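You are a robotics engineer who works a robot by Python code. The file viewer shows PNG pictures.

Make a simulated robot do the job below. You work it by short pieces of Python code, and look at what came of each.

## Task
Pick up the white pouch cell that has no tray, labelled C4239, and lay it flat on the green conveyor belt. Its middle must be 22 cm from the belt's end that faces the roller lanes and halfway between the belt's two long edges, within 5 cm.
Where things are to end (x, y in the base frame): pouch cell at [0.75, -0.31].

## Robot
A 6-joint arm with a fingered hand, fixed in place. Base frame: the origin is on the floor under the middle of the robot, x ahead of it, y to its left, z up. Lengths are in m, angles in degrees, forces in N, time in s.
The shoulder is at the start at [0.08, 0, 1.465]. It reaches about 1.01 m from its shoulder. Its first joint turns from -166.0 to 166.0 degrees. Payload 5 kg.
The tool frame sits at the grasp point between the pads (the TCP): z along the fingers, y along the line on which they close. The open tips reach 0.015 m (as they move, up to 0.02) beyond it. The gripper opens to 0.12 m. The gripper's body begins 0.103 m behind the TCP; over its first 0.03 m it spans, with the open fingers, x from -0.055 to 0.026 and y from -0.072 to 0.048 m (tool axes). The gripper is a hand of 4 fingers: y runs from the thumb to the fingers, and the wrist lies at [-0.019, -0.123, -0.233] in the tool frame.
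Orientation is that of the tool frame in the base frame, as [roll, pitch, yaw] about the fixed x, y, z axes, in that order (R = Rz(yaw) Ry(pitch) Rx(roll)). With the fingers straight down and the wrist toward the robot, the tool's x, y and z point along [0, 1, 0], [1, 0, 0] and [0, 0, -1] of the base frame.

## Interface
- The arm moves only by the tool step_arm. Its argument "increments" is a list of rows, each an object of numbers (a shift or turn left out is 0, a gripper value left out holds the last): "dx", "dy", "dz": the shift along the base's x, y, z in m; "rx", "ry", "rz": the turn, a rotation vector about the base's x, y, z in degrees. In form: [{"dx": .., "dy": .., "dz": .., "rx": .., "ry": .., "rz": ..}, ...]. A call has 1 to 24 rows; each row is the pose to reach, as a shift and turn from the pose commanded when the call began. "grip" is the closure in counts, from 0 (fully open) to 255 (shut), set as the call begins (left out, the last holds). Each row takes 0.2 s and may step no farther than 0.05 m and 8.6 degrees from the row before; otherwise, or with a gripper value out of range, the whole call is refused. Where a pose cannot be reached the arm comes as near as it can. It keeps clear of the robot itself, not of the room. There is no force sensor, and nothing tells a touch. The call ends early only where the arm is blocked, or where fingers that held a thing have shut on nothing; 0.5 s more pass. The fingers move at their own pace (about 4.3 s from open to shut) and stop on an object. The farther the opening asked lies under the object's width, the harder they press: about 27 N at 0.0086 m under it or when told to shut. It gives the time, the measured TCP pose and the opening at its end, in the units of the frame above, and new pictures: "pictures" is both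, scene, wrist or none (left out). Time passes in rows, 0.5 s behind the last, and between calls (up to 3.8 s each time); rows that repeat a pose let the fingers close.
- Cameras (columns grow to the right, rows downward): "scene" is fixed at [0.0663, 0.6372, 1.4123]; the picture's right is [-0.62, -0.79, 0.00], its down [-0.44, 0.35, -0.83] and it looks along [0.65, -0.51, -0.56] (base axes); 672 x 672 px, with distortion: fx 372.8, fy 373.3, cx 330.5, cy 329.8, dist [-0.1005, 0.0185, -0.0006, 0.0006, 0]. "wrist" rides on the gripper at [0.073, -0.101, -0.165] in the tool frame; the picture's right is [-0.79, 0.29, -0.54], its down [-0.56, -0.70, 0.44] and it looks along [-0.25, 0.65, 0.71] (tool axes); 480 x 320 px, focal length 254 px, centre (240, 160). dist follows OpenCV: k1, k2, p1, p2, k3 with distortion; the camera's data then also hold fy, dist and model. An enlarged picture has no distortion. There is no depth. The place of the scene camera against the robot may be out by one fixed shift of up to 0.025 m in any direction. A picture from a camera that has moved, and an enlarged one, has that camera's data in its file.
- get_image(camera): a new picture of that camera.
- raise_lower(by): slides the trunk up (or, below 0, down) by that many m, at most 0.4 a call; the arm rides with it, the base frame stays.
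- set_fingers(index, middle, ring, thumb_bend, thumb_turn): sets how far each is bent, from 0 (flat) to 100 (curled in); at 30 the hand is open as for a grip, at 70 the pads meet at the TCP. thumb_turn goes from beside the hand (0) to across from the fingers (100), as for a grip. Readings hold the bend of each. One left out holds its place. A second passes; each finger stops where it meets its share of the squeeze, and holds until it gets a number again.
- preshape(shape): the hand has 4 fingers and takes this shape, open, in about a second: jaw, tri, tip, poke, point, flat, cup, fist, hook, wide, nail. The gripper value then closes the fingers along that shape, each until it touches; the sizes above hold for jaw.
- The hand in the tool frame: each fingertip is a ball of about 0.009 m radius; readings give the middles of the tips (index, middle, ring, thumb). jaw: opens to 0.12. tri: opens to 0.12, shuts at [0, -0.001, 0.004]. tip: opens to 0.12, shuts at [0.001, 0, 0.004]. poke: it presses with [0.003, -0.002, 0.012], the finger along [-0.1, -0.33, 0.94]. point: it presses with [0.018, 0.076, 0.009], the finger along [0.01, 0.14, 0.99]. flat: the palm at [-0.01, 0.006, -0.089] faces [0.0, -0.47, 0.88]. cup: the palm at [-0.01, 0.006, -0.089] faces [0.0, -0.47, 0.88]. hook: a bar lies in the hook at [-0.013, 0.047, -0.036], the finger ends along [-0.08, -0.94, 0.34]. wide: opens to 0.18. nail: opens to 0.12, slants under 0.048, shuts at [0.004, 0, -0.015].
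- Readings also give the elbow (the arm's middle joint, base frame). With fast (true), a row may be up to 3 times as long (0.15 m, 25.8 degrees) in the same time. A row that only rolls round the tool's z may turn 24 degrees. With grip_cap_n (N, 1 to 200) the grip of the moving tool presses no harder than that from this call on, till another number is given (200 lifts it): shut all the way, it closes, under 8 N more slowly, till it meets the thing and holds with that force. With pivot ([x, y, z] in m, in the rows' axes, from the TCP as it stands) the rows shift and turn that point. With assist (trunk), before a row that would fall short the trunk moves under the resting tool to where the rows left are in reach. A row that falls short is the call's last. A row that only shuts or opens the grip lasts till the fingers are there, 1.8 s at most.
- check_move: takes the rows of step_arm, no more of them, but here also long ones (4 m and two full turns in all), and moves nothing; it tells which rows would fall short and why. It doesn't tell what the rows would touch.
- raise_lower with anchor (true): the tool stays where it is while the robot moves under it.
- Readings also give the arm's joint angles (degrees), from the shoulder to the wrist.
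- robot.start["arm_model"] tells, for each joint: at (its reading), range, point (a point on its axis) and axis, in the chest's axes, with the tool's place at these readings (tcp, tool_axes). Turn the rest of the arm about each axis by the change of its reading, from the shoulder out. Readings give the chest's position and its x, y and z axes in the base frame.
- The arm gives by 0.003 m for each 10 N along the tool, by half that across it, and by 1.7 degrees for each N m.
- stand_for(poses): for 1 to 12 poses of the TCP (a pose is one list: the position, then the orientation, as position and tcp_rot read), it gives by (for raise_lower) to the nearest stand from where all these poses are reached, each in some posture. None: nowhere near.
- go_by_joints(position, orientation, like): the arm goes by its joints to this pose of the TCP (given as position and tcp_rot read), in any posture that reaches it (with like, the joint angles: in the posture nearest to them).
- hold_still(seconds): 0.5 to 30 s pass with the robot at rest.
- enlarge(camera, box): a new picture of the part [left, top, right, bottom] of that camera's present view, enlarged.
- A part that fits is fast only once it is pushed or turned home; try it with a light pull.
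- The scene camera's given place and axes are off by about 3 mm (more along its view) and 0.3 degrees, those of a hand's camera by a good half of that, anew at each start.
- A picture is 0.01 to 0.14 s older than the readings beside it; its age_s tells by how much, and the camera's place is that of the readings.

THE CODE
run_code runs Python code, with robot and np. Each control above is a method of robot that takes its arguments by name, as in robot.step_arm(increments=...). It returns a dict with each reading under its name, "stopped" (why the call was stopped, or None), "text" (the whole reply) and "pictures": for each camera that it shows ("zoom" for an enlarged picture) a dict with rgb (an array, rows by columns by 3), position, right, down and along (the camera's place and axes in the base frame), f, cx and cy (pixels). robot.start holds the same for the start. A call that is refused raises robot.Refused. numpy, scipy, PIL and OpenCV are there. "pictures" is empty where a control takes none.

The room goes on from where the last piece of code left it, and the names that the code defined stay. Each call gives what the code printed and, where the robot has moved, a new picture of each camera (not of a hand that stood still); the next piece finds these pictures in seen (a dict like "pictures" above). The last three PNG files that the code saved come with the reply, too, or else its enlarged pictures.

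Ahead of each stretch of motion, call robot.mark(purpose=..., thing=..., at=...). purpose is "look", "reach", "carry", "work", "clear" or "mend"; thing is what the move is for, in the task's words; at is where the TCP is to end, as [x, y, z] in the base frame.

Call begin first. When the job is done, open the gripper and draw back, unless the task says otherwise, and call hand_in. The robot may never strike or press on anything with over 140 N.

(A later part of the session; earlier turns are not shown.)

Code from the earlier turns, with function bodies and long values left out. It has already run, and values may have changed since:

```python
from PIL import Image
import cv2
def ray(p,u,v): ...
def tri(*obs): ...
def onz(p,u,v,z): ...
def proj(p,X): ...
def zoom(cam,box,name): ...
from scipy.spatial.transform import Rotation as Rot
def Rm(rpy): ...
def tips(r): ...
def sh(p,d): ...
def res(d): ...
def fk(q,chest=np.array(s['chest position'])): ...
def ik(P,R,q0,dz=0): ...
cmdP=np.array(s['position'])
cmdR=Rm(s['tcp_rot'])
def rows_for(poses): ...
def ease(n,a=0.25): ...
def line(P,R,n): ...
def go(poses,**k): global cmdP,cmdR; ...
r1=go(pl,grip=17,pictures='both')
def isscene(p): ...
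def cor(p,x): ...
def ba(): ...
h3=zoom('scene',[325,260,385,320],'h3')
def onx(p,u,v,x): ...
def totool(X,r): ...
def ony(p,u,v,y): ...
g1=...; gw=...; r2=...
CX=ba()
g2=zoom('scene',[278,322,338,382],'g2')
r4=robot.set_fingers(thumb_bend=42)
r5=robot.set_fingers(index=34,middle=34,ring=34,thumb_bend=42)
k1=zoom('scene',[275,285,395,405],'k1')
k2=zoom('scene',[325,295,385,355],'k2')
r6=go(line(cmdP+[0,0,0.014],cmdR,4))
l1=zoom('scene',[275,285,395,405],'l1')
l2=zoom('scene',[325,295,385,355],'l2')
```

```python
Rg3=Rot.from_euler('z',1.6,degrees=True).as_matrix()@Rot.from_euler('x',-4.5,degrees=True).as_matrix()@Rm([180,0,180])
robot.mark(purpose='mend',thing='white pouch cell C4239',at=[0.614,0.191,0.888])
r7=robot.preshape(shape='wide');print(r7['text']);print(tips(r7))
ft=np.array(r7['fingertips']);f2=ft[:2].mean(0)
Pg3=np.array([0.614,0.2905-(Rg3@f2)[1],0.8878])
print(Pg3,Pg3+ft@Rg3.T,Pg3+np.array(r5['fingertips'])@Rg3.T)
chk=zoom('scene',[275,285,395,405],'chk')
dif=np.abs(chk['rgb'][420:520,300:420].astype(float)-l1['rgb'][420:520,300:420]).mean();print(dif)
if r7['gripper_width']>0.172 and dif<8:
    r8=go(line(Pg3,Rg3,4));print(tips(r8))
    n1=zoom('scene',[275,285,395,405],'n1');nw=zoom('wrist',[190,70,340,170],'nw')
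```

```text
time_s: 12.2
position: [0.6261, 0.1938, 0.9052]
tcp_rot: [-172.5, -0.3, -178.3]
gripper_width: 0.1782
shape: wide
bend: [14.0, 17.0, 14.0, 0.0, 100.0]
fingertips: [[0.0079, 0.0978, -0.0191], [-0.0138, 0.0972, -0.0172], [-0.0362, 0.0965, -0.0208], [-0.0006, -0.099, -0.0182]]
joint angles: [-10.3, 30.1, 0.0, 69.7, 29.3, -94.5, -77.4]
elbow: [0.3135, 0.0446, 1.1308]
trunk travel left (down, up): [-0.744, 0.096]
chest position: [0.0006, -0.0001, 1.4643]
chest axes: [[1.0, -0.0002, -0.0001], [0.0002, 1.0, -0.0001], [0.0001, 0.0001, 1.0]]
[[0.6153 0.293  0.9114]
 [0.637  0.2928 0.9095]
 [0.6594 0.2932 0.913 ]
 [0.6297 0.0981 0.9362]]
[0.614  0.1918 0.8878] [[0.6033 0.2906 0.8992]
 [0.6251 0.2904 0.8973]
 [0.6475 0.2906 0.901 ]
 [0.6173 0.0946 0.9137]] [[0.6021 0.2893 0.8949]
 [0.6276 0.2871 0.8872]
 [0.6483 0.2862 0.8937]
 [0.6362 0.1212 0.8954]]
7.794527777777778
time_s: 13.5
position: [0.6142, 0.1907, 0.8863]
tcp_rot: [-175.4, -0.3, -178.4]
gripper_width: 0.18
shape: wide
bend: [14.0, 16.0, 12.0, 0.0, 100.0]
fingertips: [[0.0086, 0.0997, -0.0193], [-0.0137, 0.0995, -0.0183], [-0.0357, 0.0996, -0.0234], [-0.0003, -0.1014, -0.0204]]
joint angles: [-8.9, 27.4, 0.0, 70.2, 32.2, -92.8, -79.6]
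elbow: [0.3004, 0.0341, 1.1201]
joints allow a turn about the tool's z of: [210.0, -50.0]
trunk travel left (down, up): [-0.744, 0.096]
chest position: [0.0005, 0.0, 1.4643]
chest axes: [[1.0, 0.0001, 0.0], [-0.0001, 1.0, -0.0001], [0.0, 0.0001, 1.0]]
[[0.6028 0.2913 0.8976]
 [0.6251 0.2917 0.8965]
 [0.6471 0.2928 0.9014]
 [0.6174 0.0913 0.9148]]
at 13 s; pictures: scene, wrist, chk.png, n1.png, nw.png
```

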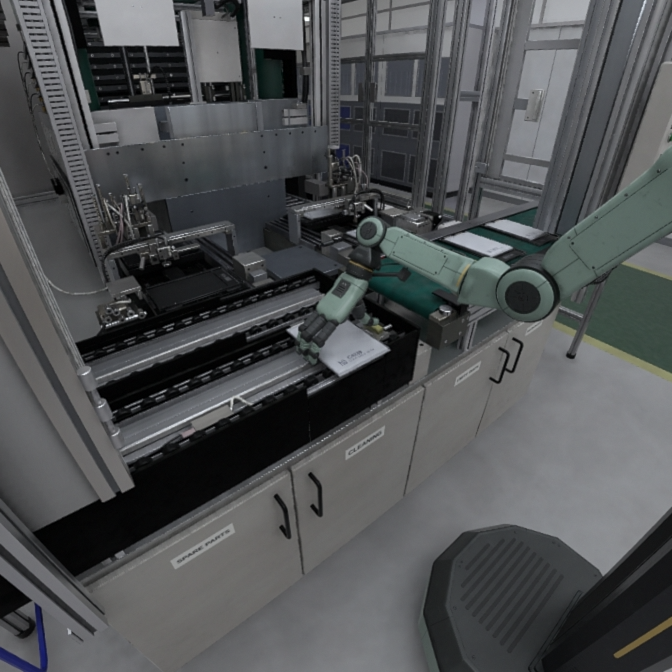

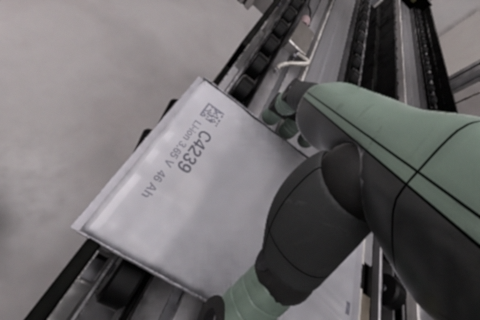

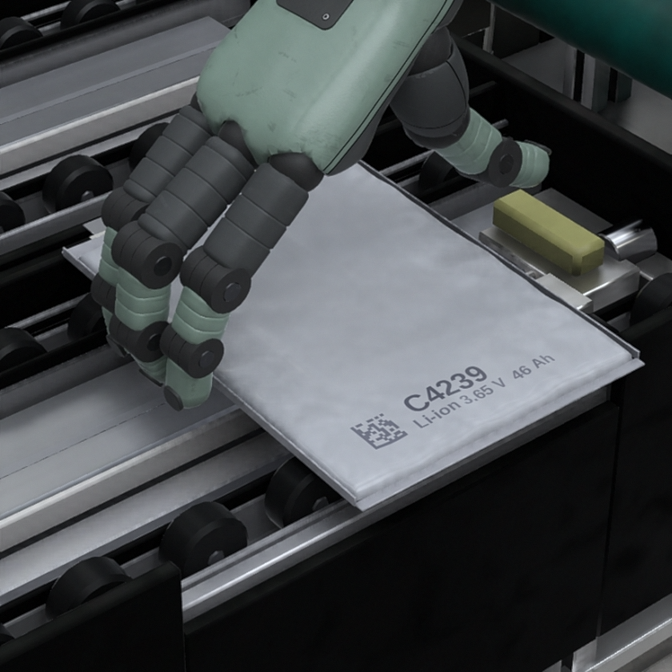

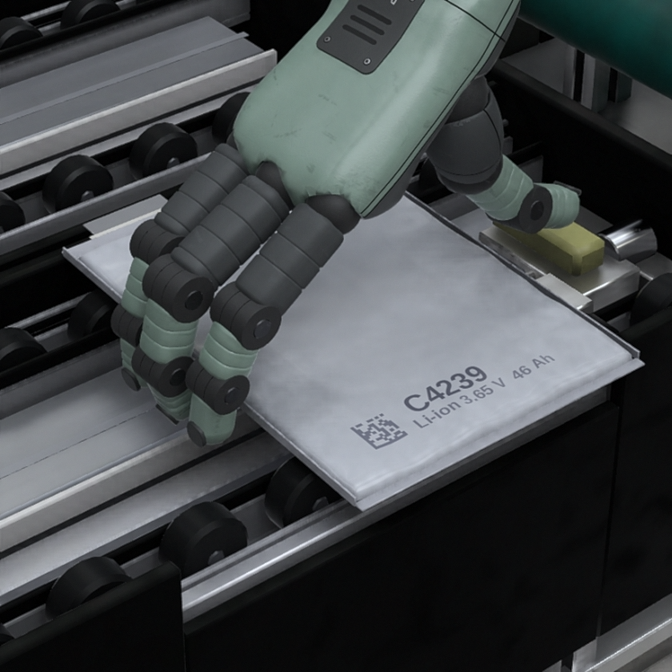

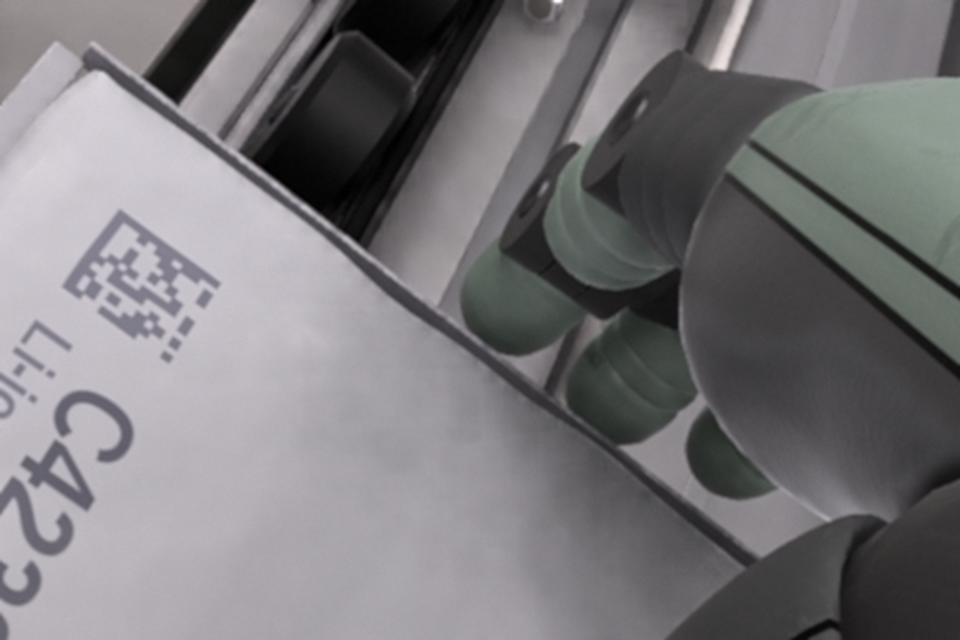

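```python
for n,a,b in[('NL',(361,510),(56,42)),('qr1',(372,450),(120,209)),('qr2',(349,427),(221,285)),('qr3',(407,434),(63,289))]:
    print(n,*tri((cor(n1,CX),*a),(cor(nw,CX),*b)))
print('before',*tri((cor(g1,CX),352,459),(cor(gw,CX),52,159)))
print('NR',onz(cor(n1,CX),645,363,.8955),'FL',onz(cor(n1,CX),62,249,.905),onz(cor(n1,CX),62,249,.903))
for uv in[(92,42),(300,208),(450,325),(560,405),(750,555)]:
    print(ony(cor(nw,CX),*uv,0.2765))
for uv in[(62,249),(110,288),(250,402),(300,445),(355,497)]:
    print('scene',ony(cor(n1,CX),*uv,0.2765))
m1=zoom('wrist',[30,170,255,320],'m1');m2=zoom('scene',[355,325,405,375],'m2');m3=zoom('scene',[320,340,380,400],'m3')
```

```text
NL [0.5276 0.2757 0.8957] [0.0006, 0.0006]
qr1 [0.548  0.2535 0.9003] [0.0009, 0.0009]
qr2 [0.564  0.2525 0.9013] [0.0005, 0.0005]
qr3 [0.5478 0.2364 0.9002] [0.0005, 0.0005]
before [0.548  0.2638 0.9013] [0.0006, 0.0006]
NR [0.5275 0.1248 0.8955] FL [0.7369 0.2767 0.905 ] [0.7396 0.2752 0.903 ]
[0.5311 0.2765 0.8986]
[0.5676 0.2765 0.8985]
[0.5954 0.2765 0.8988]
[0.616  0.2765 0.9   ]
[0.655  0.2765 0.9002]
scene [0.7373 0.2765 0.9047]
scene [0.6987 0.2765 0.9049]
scene [0.5976 0.2765 0.9051]
scene [0.5651 0.2765 0.904 ]
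scene [0.5311 0.2765 0.9006]
at 13 s; pictures: m1.png, m2.png, m3.png
```

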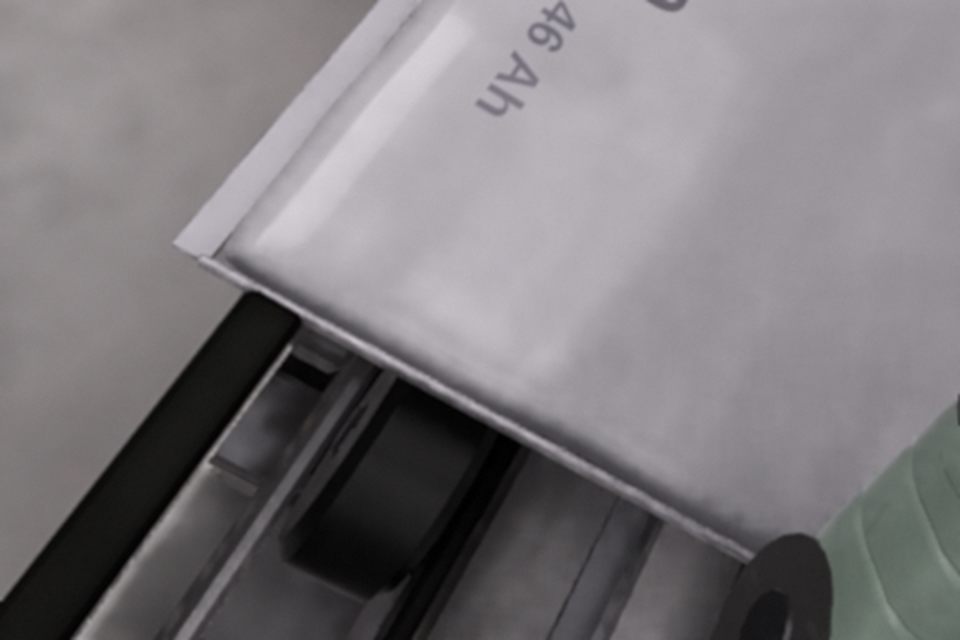

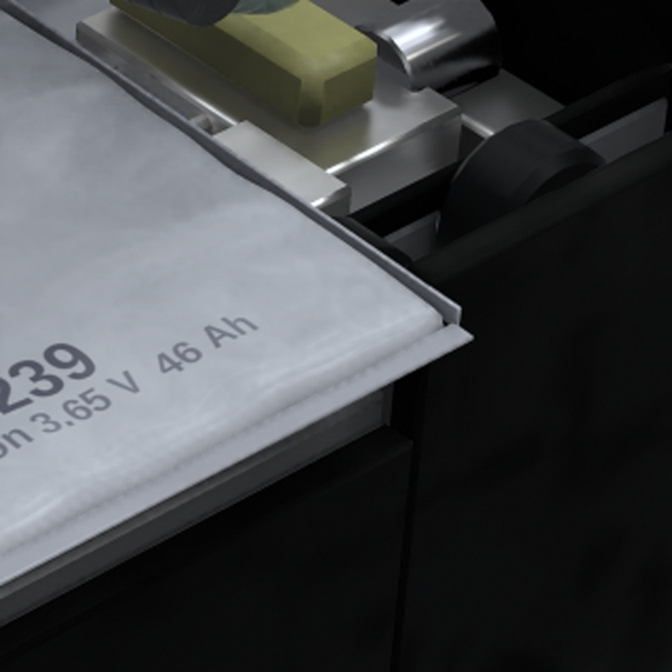

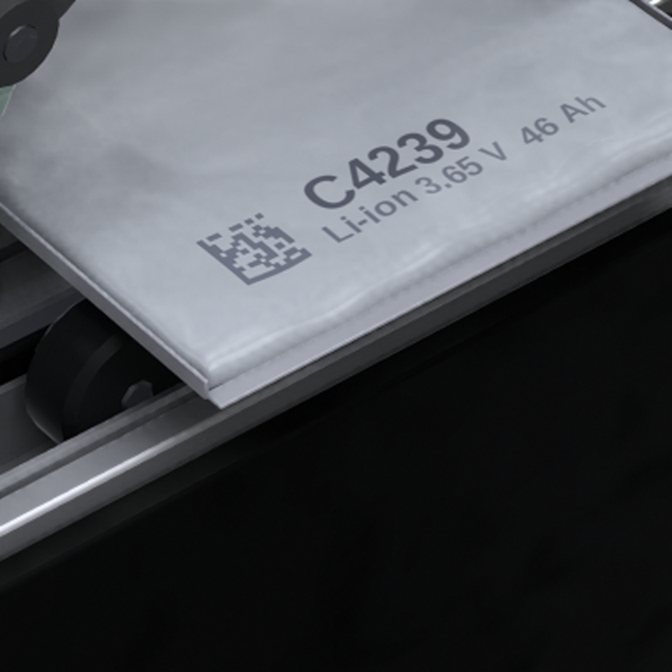

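```python
Rg4=Rot.from_euler('z',-1.0,degrees=True).as_matrix()@cmdR
Pg4=cmdP+[0,-0.0058,0]
robot.mark(purpose='mend',thing='white pouch cell C4239',at=[float(v) for v in Pg4])
r9=go(line(Pg4,Rg4,2));print(tips(r9))
r10=robot.set_fingers(index=34,middle=34,ring=34,thumb_bend=42);print(r10['text']);print(tips(r10))
o1=zoom('scene',[275,285,395,405],'o1');ow=zoom('wrist',[190,70,340,170],'ow');o2=zoom('scene',[330,300,390,360],'o2')
```

```text
time_s: 14.1
position: [0.615, 0.186, 0.8873]
tcp_rot: [-175.6, -0.2, -179.4]
gripper_width: 0.18
shape: wide
bend: [14.0, 16.0, 12.0, 0.0, 100.0]
fingertips: [[0.0086, 0.0997, -0.0193], [-0.0137, 0.0995, -0.0183], [-0.0357, 0.0996, -0.0234], [-0.0003, -0.1014, -0.0204]]
joint angles: [-8.4, 27.2, 0.0, 70.9, 32.2, -92.9, -79.1]
elbow: [0.2978, 0.0347, 1.1202]
joints allow a turn about the tool's z of: [210.0, -60.0]
trunk travel left (down, up): [-0.744, 0.096]
chest position: [0.0006, -0.0003, 1.4643]
chest axes: [[1.0, 0.0, -0.0001], [0.0, 1.0, 0.0001], [0.0001, -0.0001, 1.0]]
[[0.6054 0.2868 0.8989]
 [0.6277 0.2867 0.8979]
 [0.6497 0.2875 0.9029]
 [0.6164 0.0865 0.9154]]
time_s: 15.4
position: [0.6144, 0.1893, 0.8902]
tcp_rot: [-176.1, -0.2, -179.4]
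gripper_width: 0.1584
shape: fingers
bend: [16.0, 20.0, 18.0, 7.0, 100.0]
fingertips: [[0.01, 0.0958, -0.0116], [-0.015, 0.0917, -0.0047], [-0.0387, 0.0899, -0.0122], [-0.0225, -0.0766, -0.0045]]
joint angles: [-8.4, 27.1, 0.0, 71.2, 32.7, -92.8, -78.8]
elbow: [0.2971, 0.0308, 1.1214]
trunk travel left (down, up): [-0.744, 0.096]
chest position: [-0.0008, 0.0012, 1.4648]
chest axes: [[1.0, 0.0005, 0.0005], [-0.0005, 1.0, -0.0008], [-0.0005, 0.0008, 1.0]]
[[0.6034 0.2856 0.8953]
 [0.6284 0.2813 0.8886]
 [0.6522 0.2802 0.8961]
 [0.6377 0.1134 0.8998]]
at 15 s; pictures: scene, wrist, o1.png, ow.png, o2.png
```

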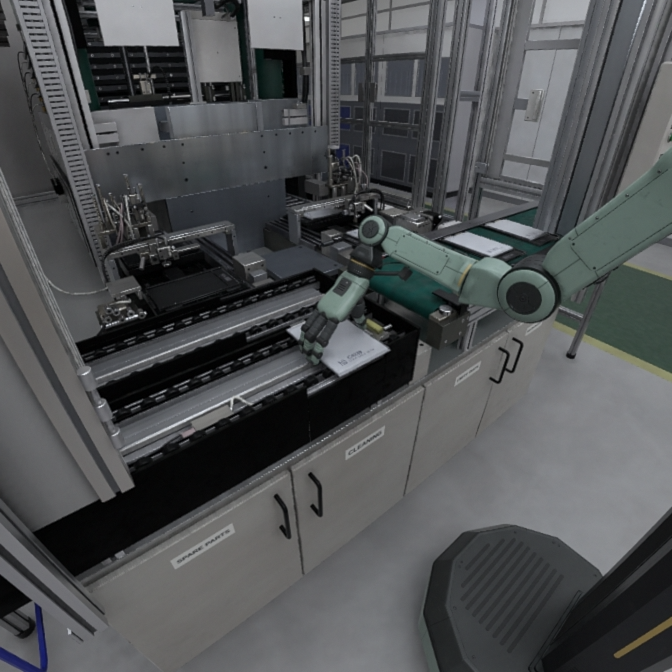

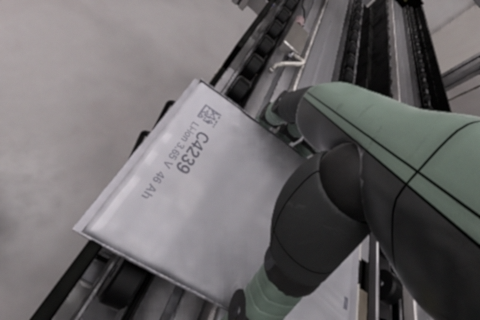

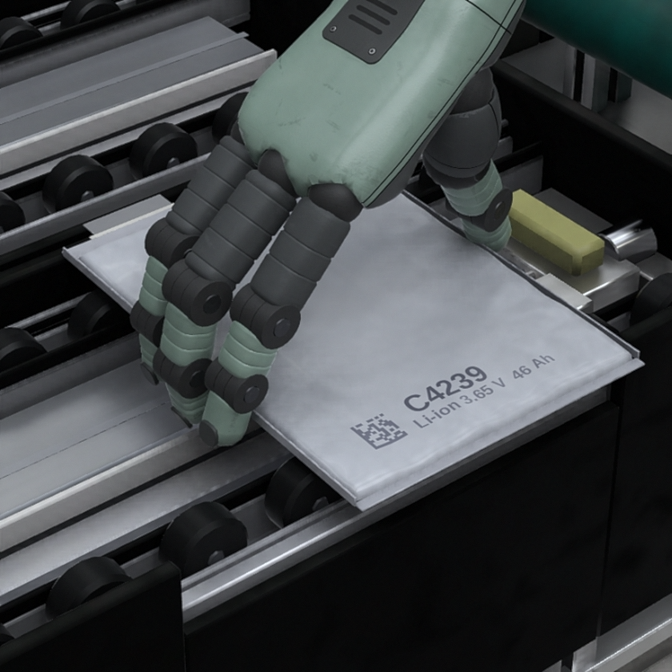

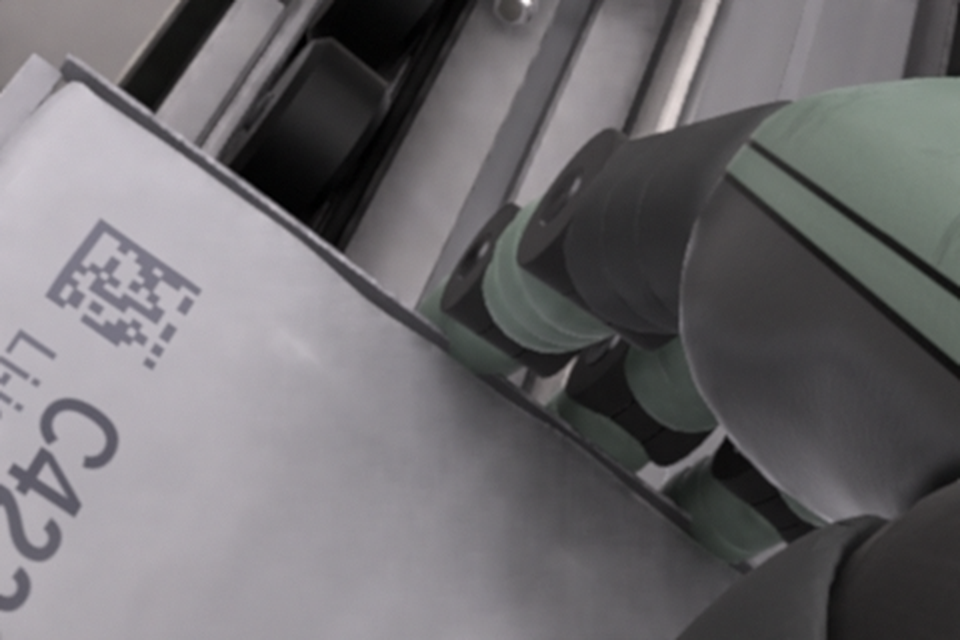

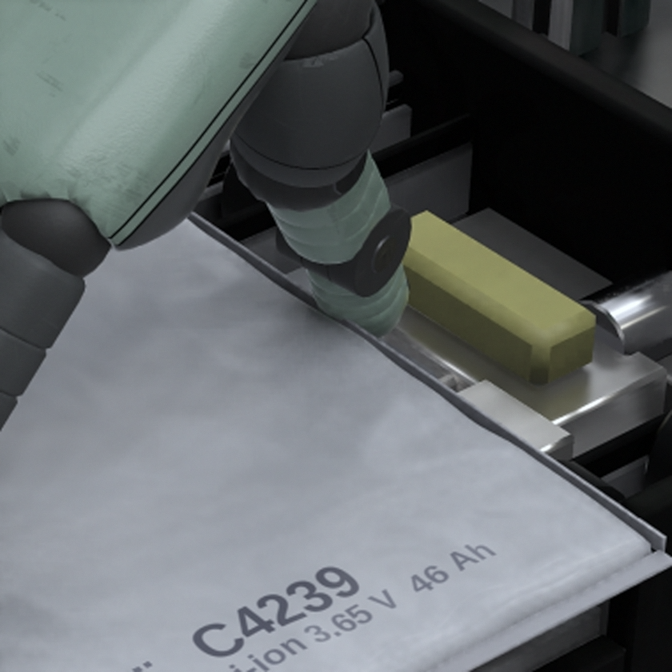

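```python
def overlay(p,pts,rad,name,lines=()):
    q=cor(p,CX);im=np.ascontiguousarray(p['rgb']).copy()
    for X in pts:
        uv=proj(q,X);r=rad*q['f']/((X-q['position'])@q['along'])
        if np.all(np.abs(uv)<3000):
            cv2.circle(im,tuple(int(round(a)) for a in uv),int(r),(255,0,0),1);cv2.circle(im,tuple(int(round(a)) for a in uv),2,(255,0,0),-1)
    for A,B in lines:
        cv2.line(im,tuple(int(round(a)) for a in proj(q,A)),tuple(int(round(a)) for a in proj(q,B)),(255,255,0),1)
    Image.fromarray(im).save(name+'.png')
overlay(k2,tips(r5),0.009,'ov1',[([.532,.1355,.9005],[.737,.1355,.904])])
overlay(o2,tips(r10),0.009,'ov2',[([.532,.125,.9005],[.737,.125,.904])])
ow2=zoom('wrist',[170,220,320,320],'ow2')
overlay(ow2,tips(r10),0.009,'ov3',[([.532,.125,.9005],[.68,.125,.903])])
```

```text
at 15 s; pictures: ov2.png, ow2.png, ov3.png
```

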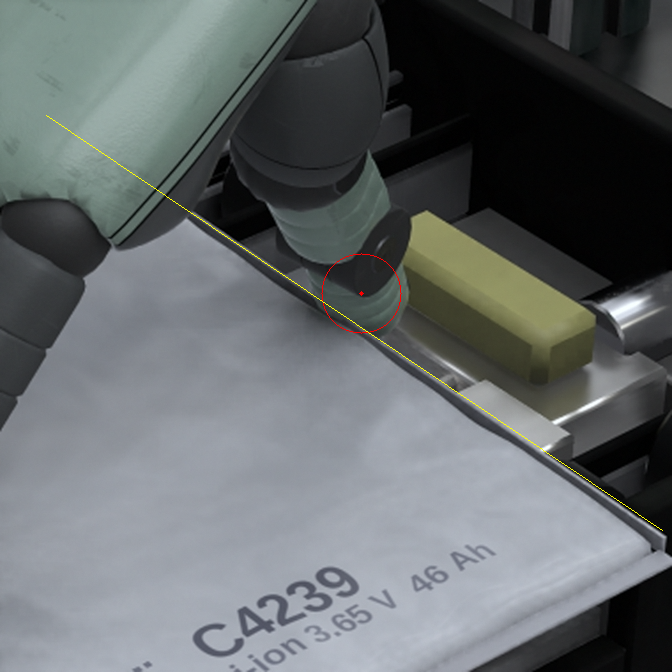

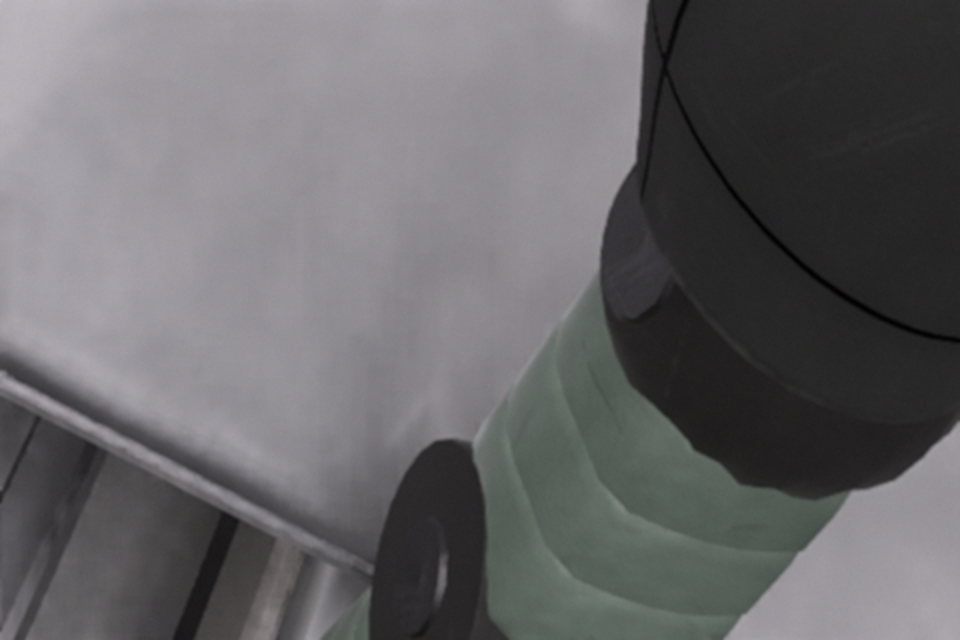

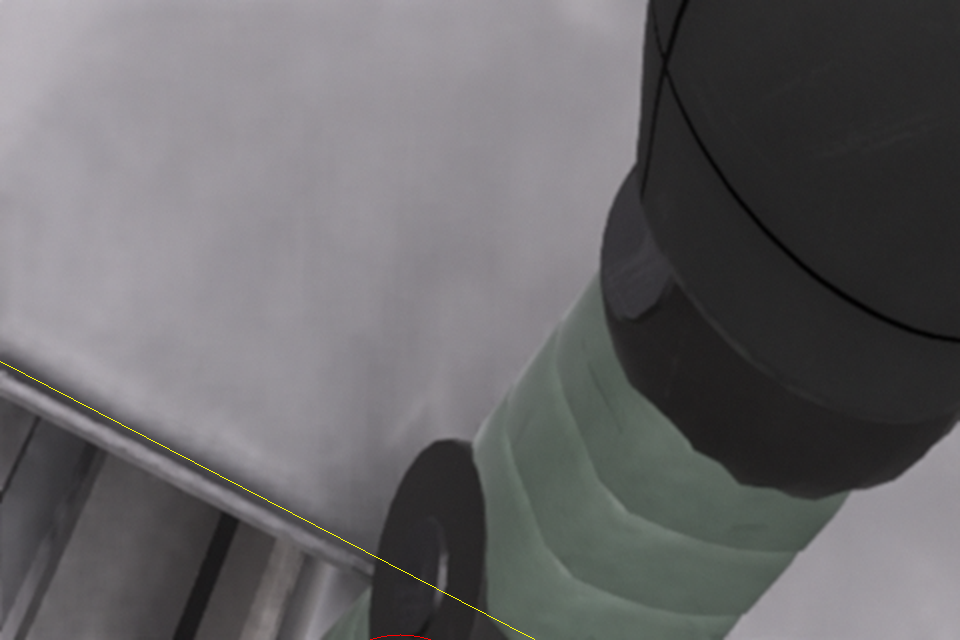

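```python
piv=np.array([0.63,0.286,0.898]);dR=Rot.from_euler('x',3.0,degrees=True).as_matrix()
Pg5=piv+dR@(cmdP-piv);Rg5=dR@cmdR
print(Pg5,Pg5+np.array(r10['fingertips'])@Rg5.T)
robot.mark(purpose='mend',thing='white pouch cell C4239',at=[float(v) for v in Pg5])
r11=robot.preshape(shape='wide');print(tips(r11))
r12=go(line(Pg5,Rg5,2));print(tips(r12))
chk=zoom('scene',[275,285,395,405],'chk')
a=cv2.cvtColor(chk['rgb'][340:520,330:650],cv2.COLOR_RGB2GRAY).astype(np.float32);b=cv2.cvtColor(o1['rgb'][340:520,330:650],cv2.COLOR_RGB2GRAY).astype(np.float32)
shf=cv2.phaseCorrelate(a,b)[0];print('cell shift px',shf)
if np.hypot(*shf)<5:
    r13=robot.set_fingers(index=34,middle=34,ring=34,thumb_bend=42);print(r13['text']);print(tips(r13))
    p1=zoom('scene',[275,285,395,405],'p1');pw=zoom('wrist',[190,70,340,170],'pw');p2=zoom('scene',[330,300,390,360],'p2')
```

```text
[0.614  0.1867 0.8826] [[0.603  0.2827 0.8917]
 [0.628  0.2786 0.8849]
 [0.6517 0.2773 0.8924]
 [0.6373 0.1105 0.8891]]
[[0.6037 0.2852 0.895 ]
 [0.6279 0.2817 0.8871]
 [0.6513 0.2823 0.8957]
 [0.6372 0.1072 0.8998]]
time_s: 17.2
position: [0.6149, 0.1872, 0.8812]
tcp_rot: [-178.6, 0.0, -179.6]
gripper_width: 0.1797
shape: wide
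bend: [14.0, 15.0, 12.0, 0.0, 100.0]
fingertips: [[0.0086, 0.0991, -0.019], [-0.0154, 0.0983, -0.0192], [-0.0364, 0.1012, -0.023], [0.0008, -0.0998, -0.0194]]
joint angles: [-7.2, 26.7, 0.0, 69.6, 35.4, -91.2, -80.8]
elbow: [0.2967, 0.0252, 1.1177]
joints allow a turn about the tool's z of: [210.0, -50.0]
trunk travel left (down, up): [-0.744, 0.096]
chest position: [0.0003, 0.0004, 1.4649]
chest axes: [[1.0, -0.0001, 0.0], [0.0001, 1.0, -0.0002], [0.0, 0.0002, 1.0]]
[[0.6056 0.2867 0.8978]
 [0.6296 0.286  0.898 ]
 [0.6506 0.2892 0.9017]
 [0.6148 0.0879 0.903 ]]
cell shift px (0.15674115404951294, 0.15620319090956514)
time_s: 18.5
position: [0.6139, 0.1894, 0.8842]
tcp_rot: [-179.1, 0.2, -179.9]
gripper_width: 0.1613
shape: fingers
bend: [15.0, 19.0, 18.0, 6.0, 100.0]
fingertips: [[0.0092, 0.0955, -0.0112], [-0.0148, 0.0923, -0.0047], [-0.0376, 0.0903, -0.0123], [-0.02, -0.0793, -0.0047]]
joint angles: [-7.2, 26.3, 0.0, 70.4, 35.9, -91.2, -80.4]
elbow: [0.2925, 0.0259, 1.1155]
trunk travel left (down, up): [-0.744, 0.096]
chest position: [-0.0009, -0.0003, 1.465]
chest axes: [[1.0, 0.0003, 0.0007], [-0.0003, 1.0, -0.0003], [-0.0007, 0.0003, 1.0]]
[[0.6045 0.285  0.8939]
 [0.6285 0.2818 0.8875]
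 [0.6513 0.2799 0.8952]
 [0.634  0.1102 0.8902]]
at 18 s; pictures: scene, wrist, p1.png, pw.png, p2.png
```

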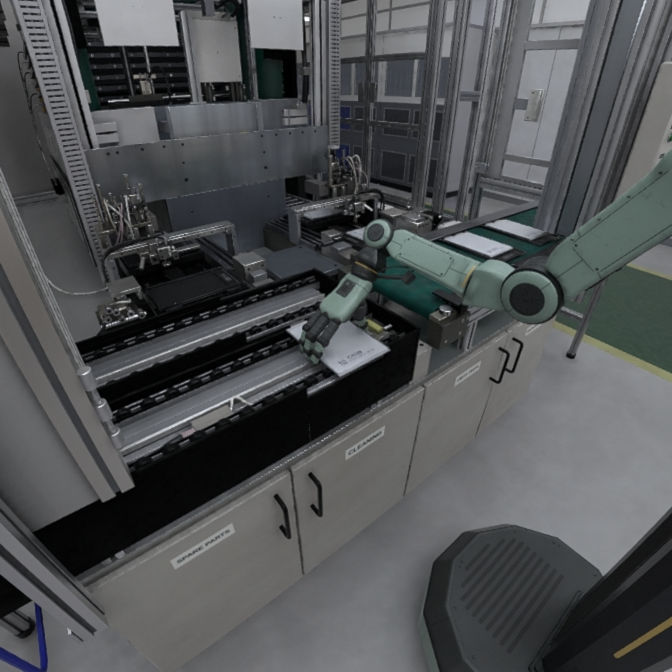

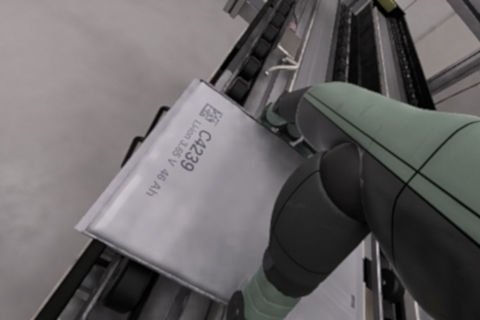

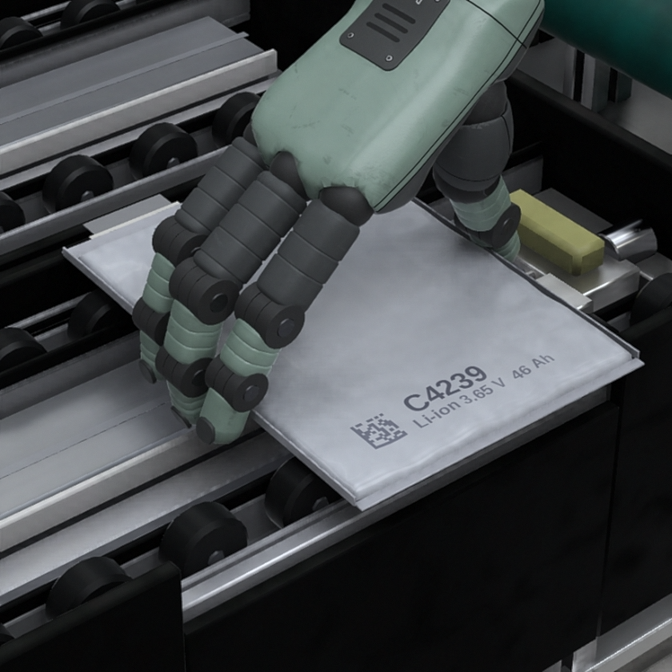

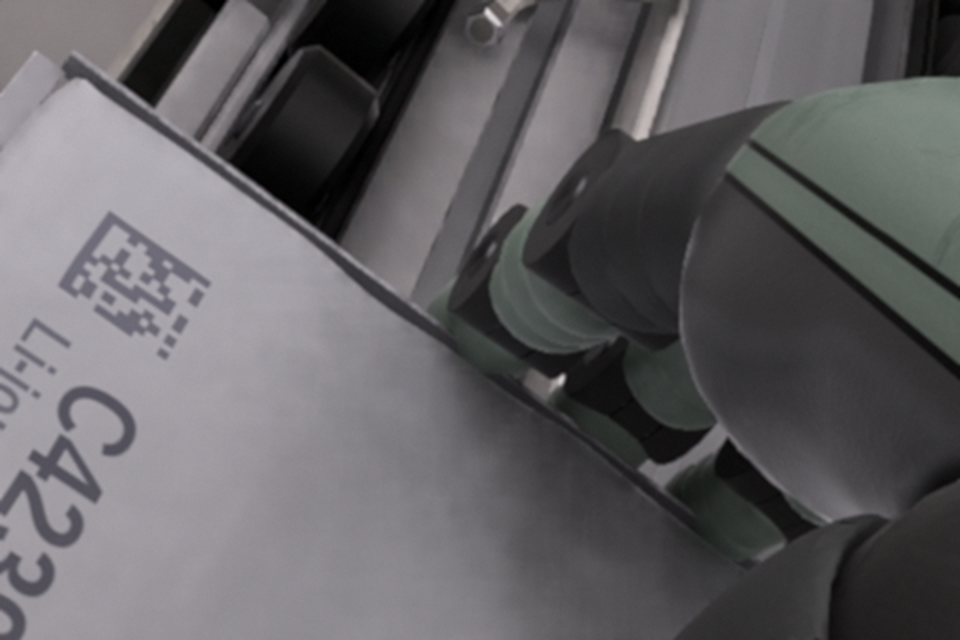

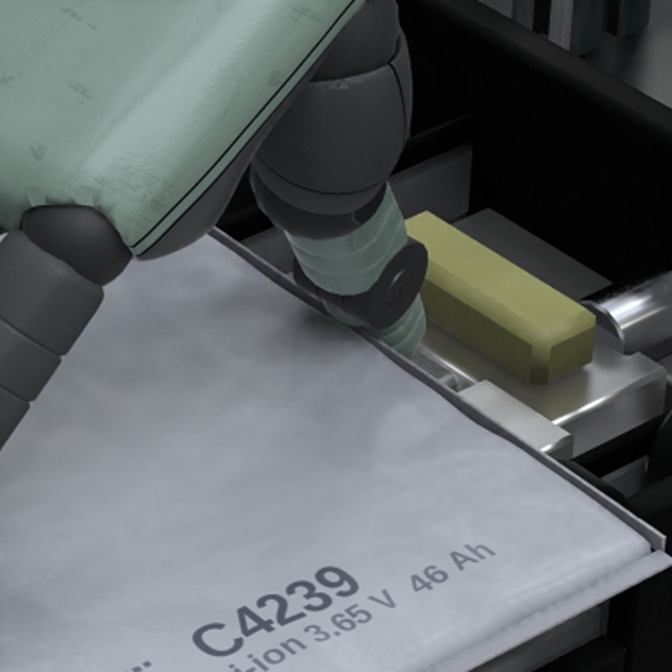

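```python
robot.mark(purpose='carry',thing='white pouch cell C4239',at=[0.74,-0.293,0.89])
r14=go(line(cmdP+[0,0,0.018],cmdR,4));print(tips(r14))
q1=zoom('scene',[275,285,395,405],'q1');qw=zoom('wrist',[190,70,340,170],'qw');q2=zoom('scene',[330,300,390,360],'q2')
```

```text
time_s: 19.7
position: [0.6139, 0.1889, 0.8971]
tcp_rot: [-178.2, -0.2, 179.9]
gripper_width: 0.1573
shape: fingers
bend: [16.0, 20.0, 19.0, 20.0, 100.0]
fingertips: [[0.0081, 0.0933, -0.01], [-0.0149, 0.0909, -0.0039], [-0.0392, 0.0883, -0.0124], [-0.0243, -0.0744, -0.0041]]
joint angles: [-7.4, 26.7, 0.0, 72.4, 35.0, -93.4, -78.5]
elbow: [0.2961, 0.027, 1.1175]
joints allow a turn about the tool's z of: [220.0, -60.0]
trunk travel left (down, up): [-0.744, 0.096]
chest position: [0.0022, 0.001, 1.465]
chest axes: [[1.0, 0.0, -0.0007], [0.0, 1.0, -0.0009], [0.0007, 0.0009, 1.0]]
[[0.606  0.2825 0.9042]
 [0.629  0.2799 0.8981]
 [0.6533 0.2775 0.9066]
 [0.6381 0.1146 0.9035]]
at 20 s; pictures: scene, wrist, q1.png, qw.png, q2.png
```

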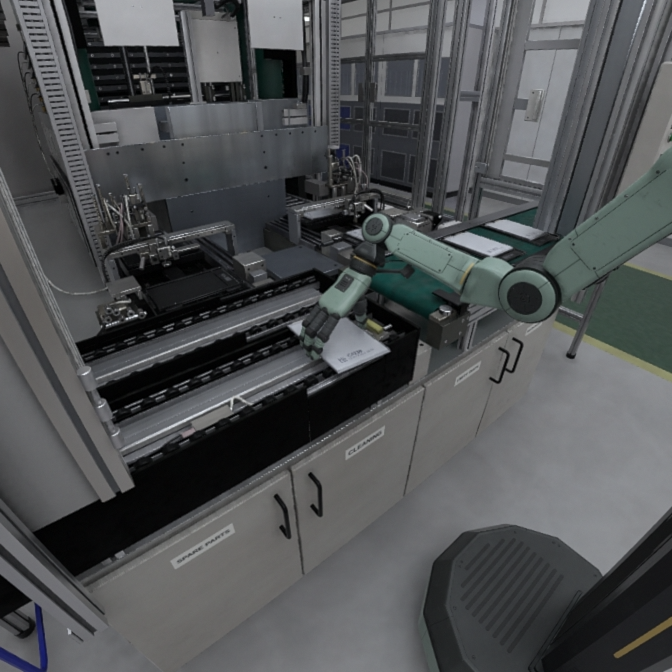

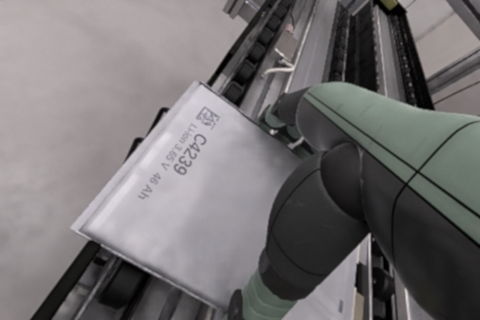

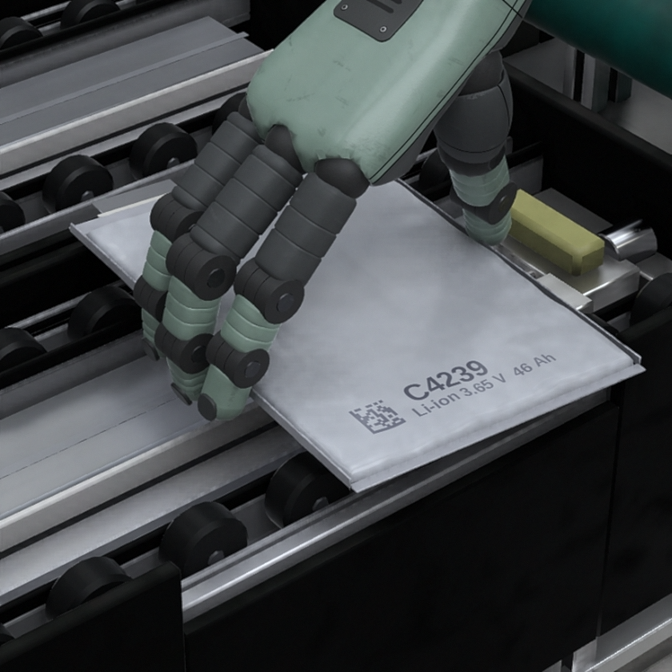

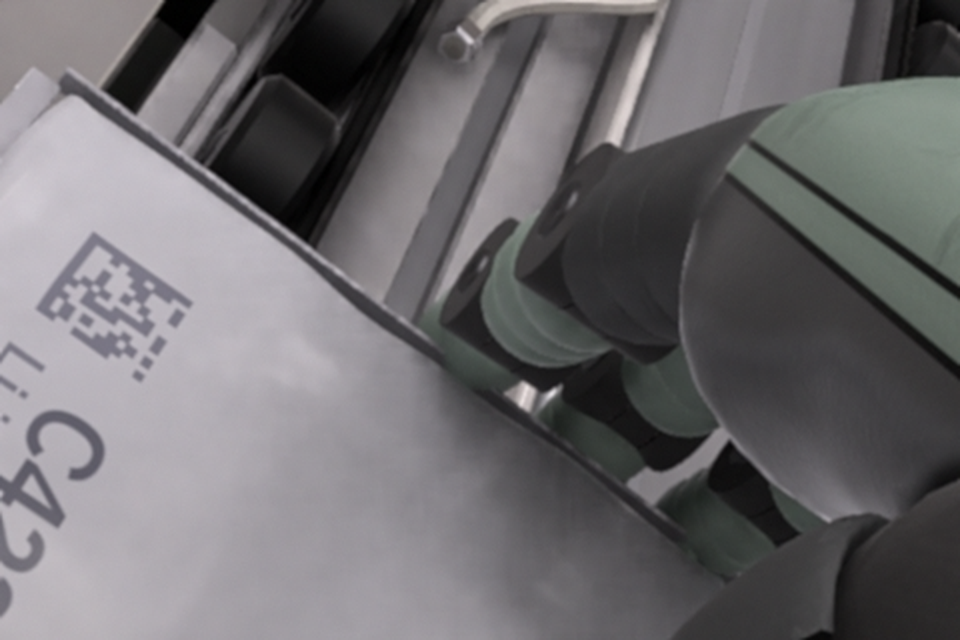

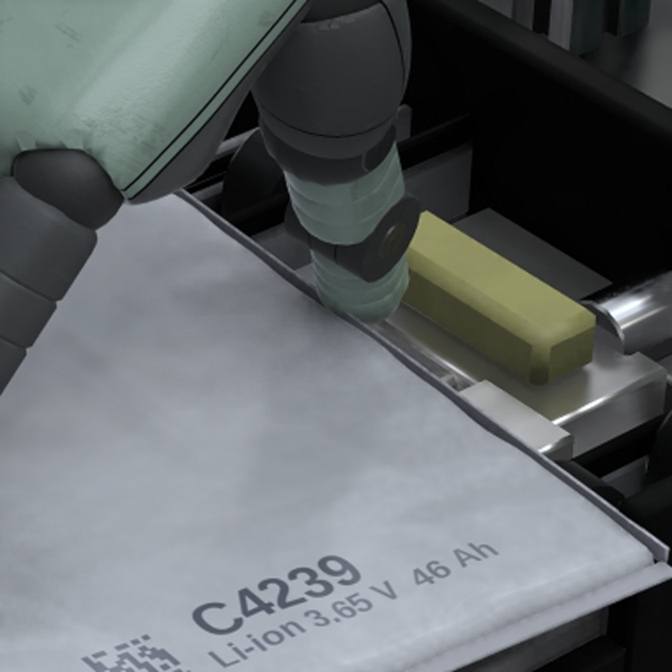

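```python
m1=zoom('wrist',[30,170,255,320],'m1');m2=zoom('scene',[355,325,405,375],'m2');m3=zoom('wrist',[240,200,420,320],'m3')
for n,a,b in[('NL',(358,493),(34,68)),('qr1',(370,436),(92,231)),('qr2',(348,410),(194,303)),('qr3',(406,424),(35,306))]:
    print(n,*tri((cor(q1,CX),*a),(cor(qw,CX),*b)))
```

```text
NL [0.529  0.2769 0.9043] [0.0001, 0.0001]
qr1 [0.5487 0.2544 0.9075] [0.0006, 0.0006]
qr2 [0.5649 0.2525 0.9094] [0.0003, 0.0003]
qr3 [0.5475 0.2378 0.9064] [0.0, 0.0]
at 20 s; pictures: m1.png, m2.png, m3.png
```

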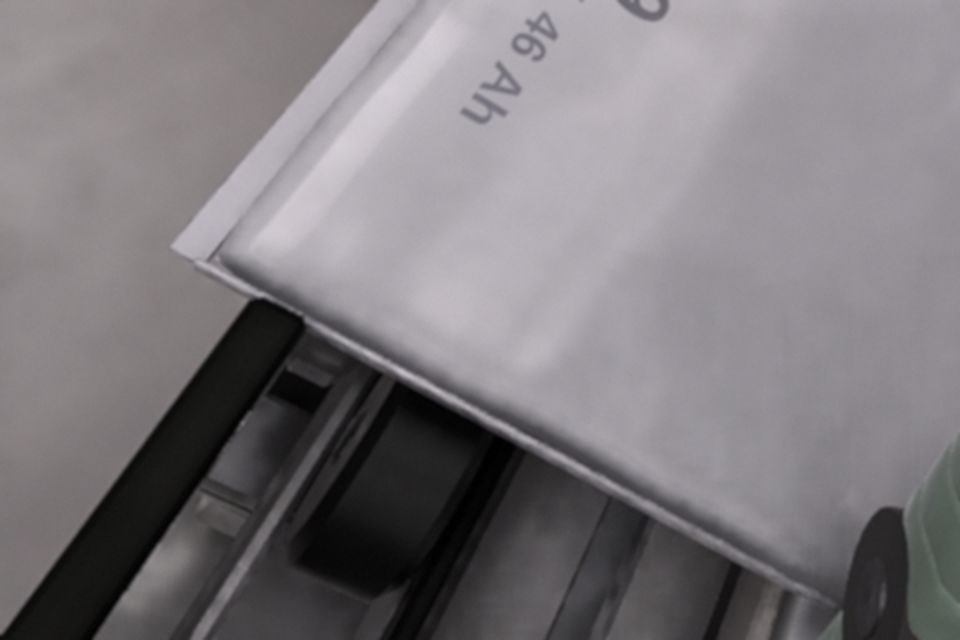

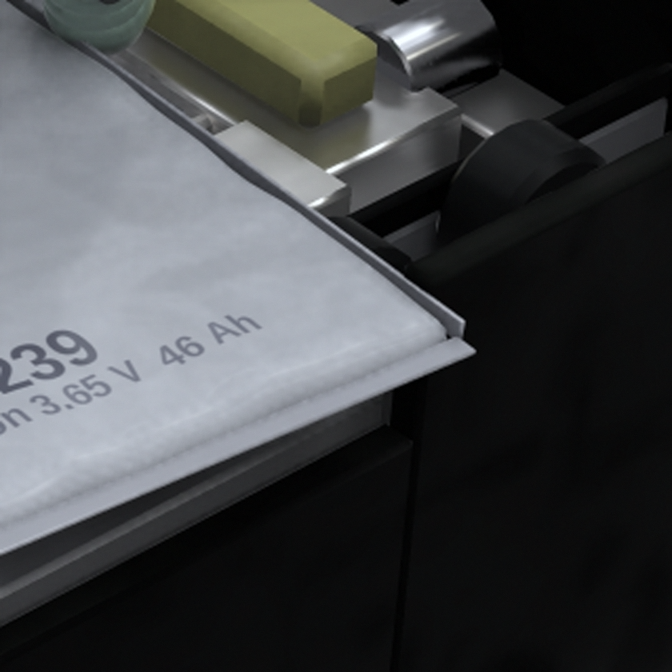

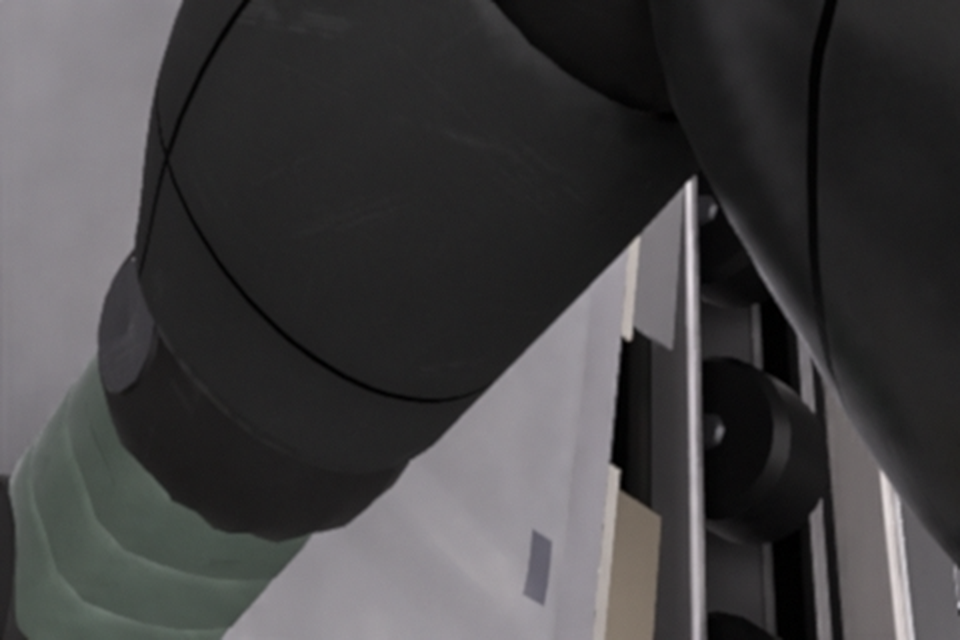

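```python
for n,a,b,r in[('r10',(o2,384,250),(ow2,425,575),r10),('r14',(q2,394,241),(m1,876,588),r14)]:
    X,e=tri((cor(a[0],CX),*a[1:]),(cor(b[0],CX),*b[1:]));print(n,X,e,tips(r)[3]-X)
for n,p,uv,r in[('r1',h3,(415,428),r1),('r4',k2,(366,312),r4),('r5',k2,(364,287),r5),('r6',l2,(361,244),r6),('r10',o2,(384,250),r10),('r13',p2,(398,292),r13),('r14',q2,(394,241),r14)]:
    t=tips(r)[3];o,d=ray(cor(p,CX),*uv);b=(t-o)@d;h=np.linalg.norm(t-o-b*d);X=o+d*(b-np.sqrt(0.0275**2-h*h));v=t-X
    print(n,v,np.degrees(np.arctan2(-v[1],-v[2])).round(1),r['tcp_rot'][0],r['bend'][3],r['fingertips'][3])
print('NR',*tri((cor(m2,CX),477,351),(cor(m1,CX),169,247)))
print('wall',*tri((cor(m2,CX),425,281),(cor(m1,CX),252,300)))
```

```text
r10 [0.6222 0.1221 0.9227] [0.0002, 0.0002] [ 0.0155 -0.0087 -0.0229]
r14 [0.6212 0.1207 0.9253] [0.0007, 0.0007] [ 0.0169 -0.0061 -0.0219]
r1 [ 0.0089 -0.0198 -0.0169] 49.5 -179.8 0.0 [-0.0007, -0.0944, -0.0145]
r4 [ 0.0161 -0.0087 -0.0205] 23.0 -172.4 26.0 [-0.0204, -0.0699, -0.0013]
r5 [ 0.0134 -0.0061 -0.0232] 14.8 -173.1 10.0 [-0.0202, -0.0716, -0.002]
r6 [ 0.0145 -0.0027 -0.0232] 6.6 -172.4 13.0 [-0.0205, -0.0648, -0.0005]
r10 [ 0.0147 -0.0077 -0.0219] 19.3 -176.1 7.0 [-0.0225, -0.0766, -0.0045]
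r13 [ 0.0144 -0.0092 -0.0216] 23.0 -179.1 6.0 [-0.02, -0.0793, -0.0047]
r14 [ 0.0169 -0.0053 -0.0211] 14.2 -178.2 20.0 [-0.0243, -0.0744, -0.0041]
NR [0.5247 0.126  0.8942] [0.0006, 0.0006]
wall [0.5382 0.1243 0.9003] [0.0017, 0.0017]
at 20 s; pictures: none, as the robot has not moved
```

```python
Rg6=Rot.from_euler('x',-5.3,degrees=True).as_matrix()@Rm([180,0,179.5])
f2=np.array([-0.003,0.099,-0.019])
Pg6=np.array([0.612,0.292-(Rg6@f2)[1],0.8828])
robot.mark(purpose='mend',thing='white pouch cell C4239',at=[float(v) for v in Pg6])
piv=np.array([0.63,0.115,0.905]);dR=Rg6@cmdR.T
Pd=piv+dR@(cmdP-piv)+[0,0.001,-0.003];print(Pd,Pg6)
r15=go(line(Pd,Rg6,3));print(tips(r15))
r16=robot.preshape(shape='wide');print(tips(r16))
r17=go(line(Pg6,Rg6,3));print(tips(r17))
chk=zoom('scene',[275,285,395,405],'chk')
a=cv2.cvtColor(chk['rgb'][340:520,330:650],cv2.COLOR_RGB2GRAY).astype(np.float32);b=cv2.cvtColor(o1['rgb'][340:520,330:650],cv2.COLOR_RGB2GRAY).astype(np.float32)
shf=cv2.phaseCorrelate(a,b)[0];print('cell shift px',shf)
if np.hypot(*shf)<15 and r17['gripper_width']>0.176:
    r18=robot.set_fingers(thumb_bend=60);print(r18['text']);print(tips(r18))
    s1=zoom('scene',[275,285,395,405],'s1');sw=zoom('wrist',[190,70,340,170],'sw');s2=zoom('scene',[330,300,390,360],'s2')
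```

```text
[0.6154 0.1875 0.8928] [0.612  0.1917 0.8828]
time_s: 20.6
position: [0.6141, 0.1881, 0.8942]
tcp_rot: [-174.8, -0.1, 179.3]
gripper_width: 0.1564
shape: fingers
bend: [17.0, 20.0, 19.0, 4.0, 100.0]
fingertips: [[0.0087, 0.0924, -0.0101], [-0.0149, 0.0909, -0.0039], [-0.0387, 0.0889, -0.011], [-0.0274, -0.0752, -0.0057]]
joint angles: [-8.9, 26.8, 0.0, 72.5, 31.3, -93.0, -76.8]
elbow: [0.2963, 0.0366, 1.1223]
joints allow a turn about the tool's z of: [210.0, -60.0]
trunk travel left (down, up): [-0.744, 0.096]
chest position: [-0.0007, 0.0001, 1.465]
chest axes: [[1.0, 0.0, 0.0004], [0.0, 1.0, -0.0006], [-0.0004, 0.0006, 1.0]]
[[0.6065 0.2811 0.8959]
 [0.6301 0.2788 0.8898]
 [0.6539 0.2772 0.897 ]
 [0.6406 0.1134 0.9066]]
[[0.6078 0.2864 0.8948]
 [0.6314 0.282  0.8892]
 [0.6542 0.281  0.8964]
 [0.6416 0.1104 0.9052]]
time_s: 21.9
position: [0.616, 0.1873, 0.891]
tcp_rot: [-174.7, 0.2, 179.6]
gripper_width: 0.17
shape: wide
bend: [13.0, 16.0, 12.0, 0.0, 100.0]
fingertips: [[0.0082, 0.0995, -0.0195], [-0.0157, 0.0992, -0.0166], [-0.0356, 0.0997, -0.0223], [-0.0062, -0.0959, -0.0155]]
joint angles: [-8.8, 26.8, 0.0, 72.3, 31.3, -93.0, -77.5]
elbow: [0.2966, 0.0357, 1.1155]
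joints allow a turn about the tool's z of: [210.0, -60.0]
trunk travel left (down, up): [-0.744, 0.096]
chest position: [-0.0002, -0.0005, 1.4647]
chest axes: [[1.0, -0.0003, -0.0001], [0.0003, 1.0, -0.0001], [0.0001, 0.0001, 1.0]]
stopped in row 1: the held thing left the tool; the commanded pose is now the measured one
[[0.6085 0.2882 0.9012]
 [0.6324 0.2875 0.8984]
 [0.6523 0.2884 0.9041]
 [0.6215 0.0932 0.9153]]
cell shift px (0.2033041506003599, 0.558752081371992)
at 22 s; pictures: scene, wrist, chk.png
```

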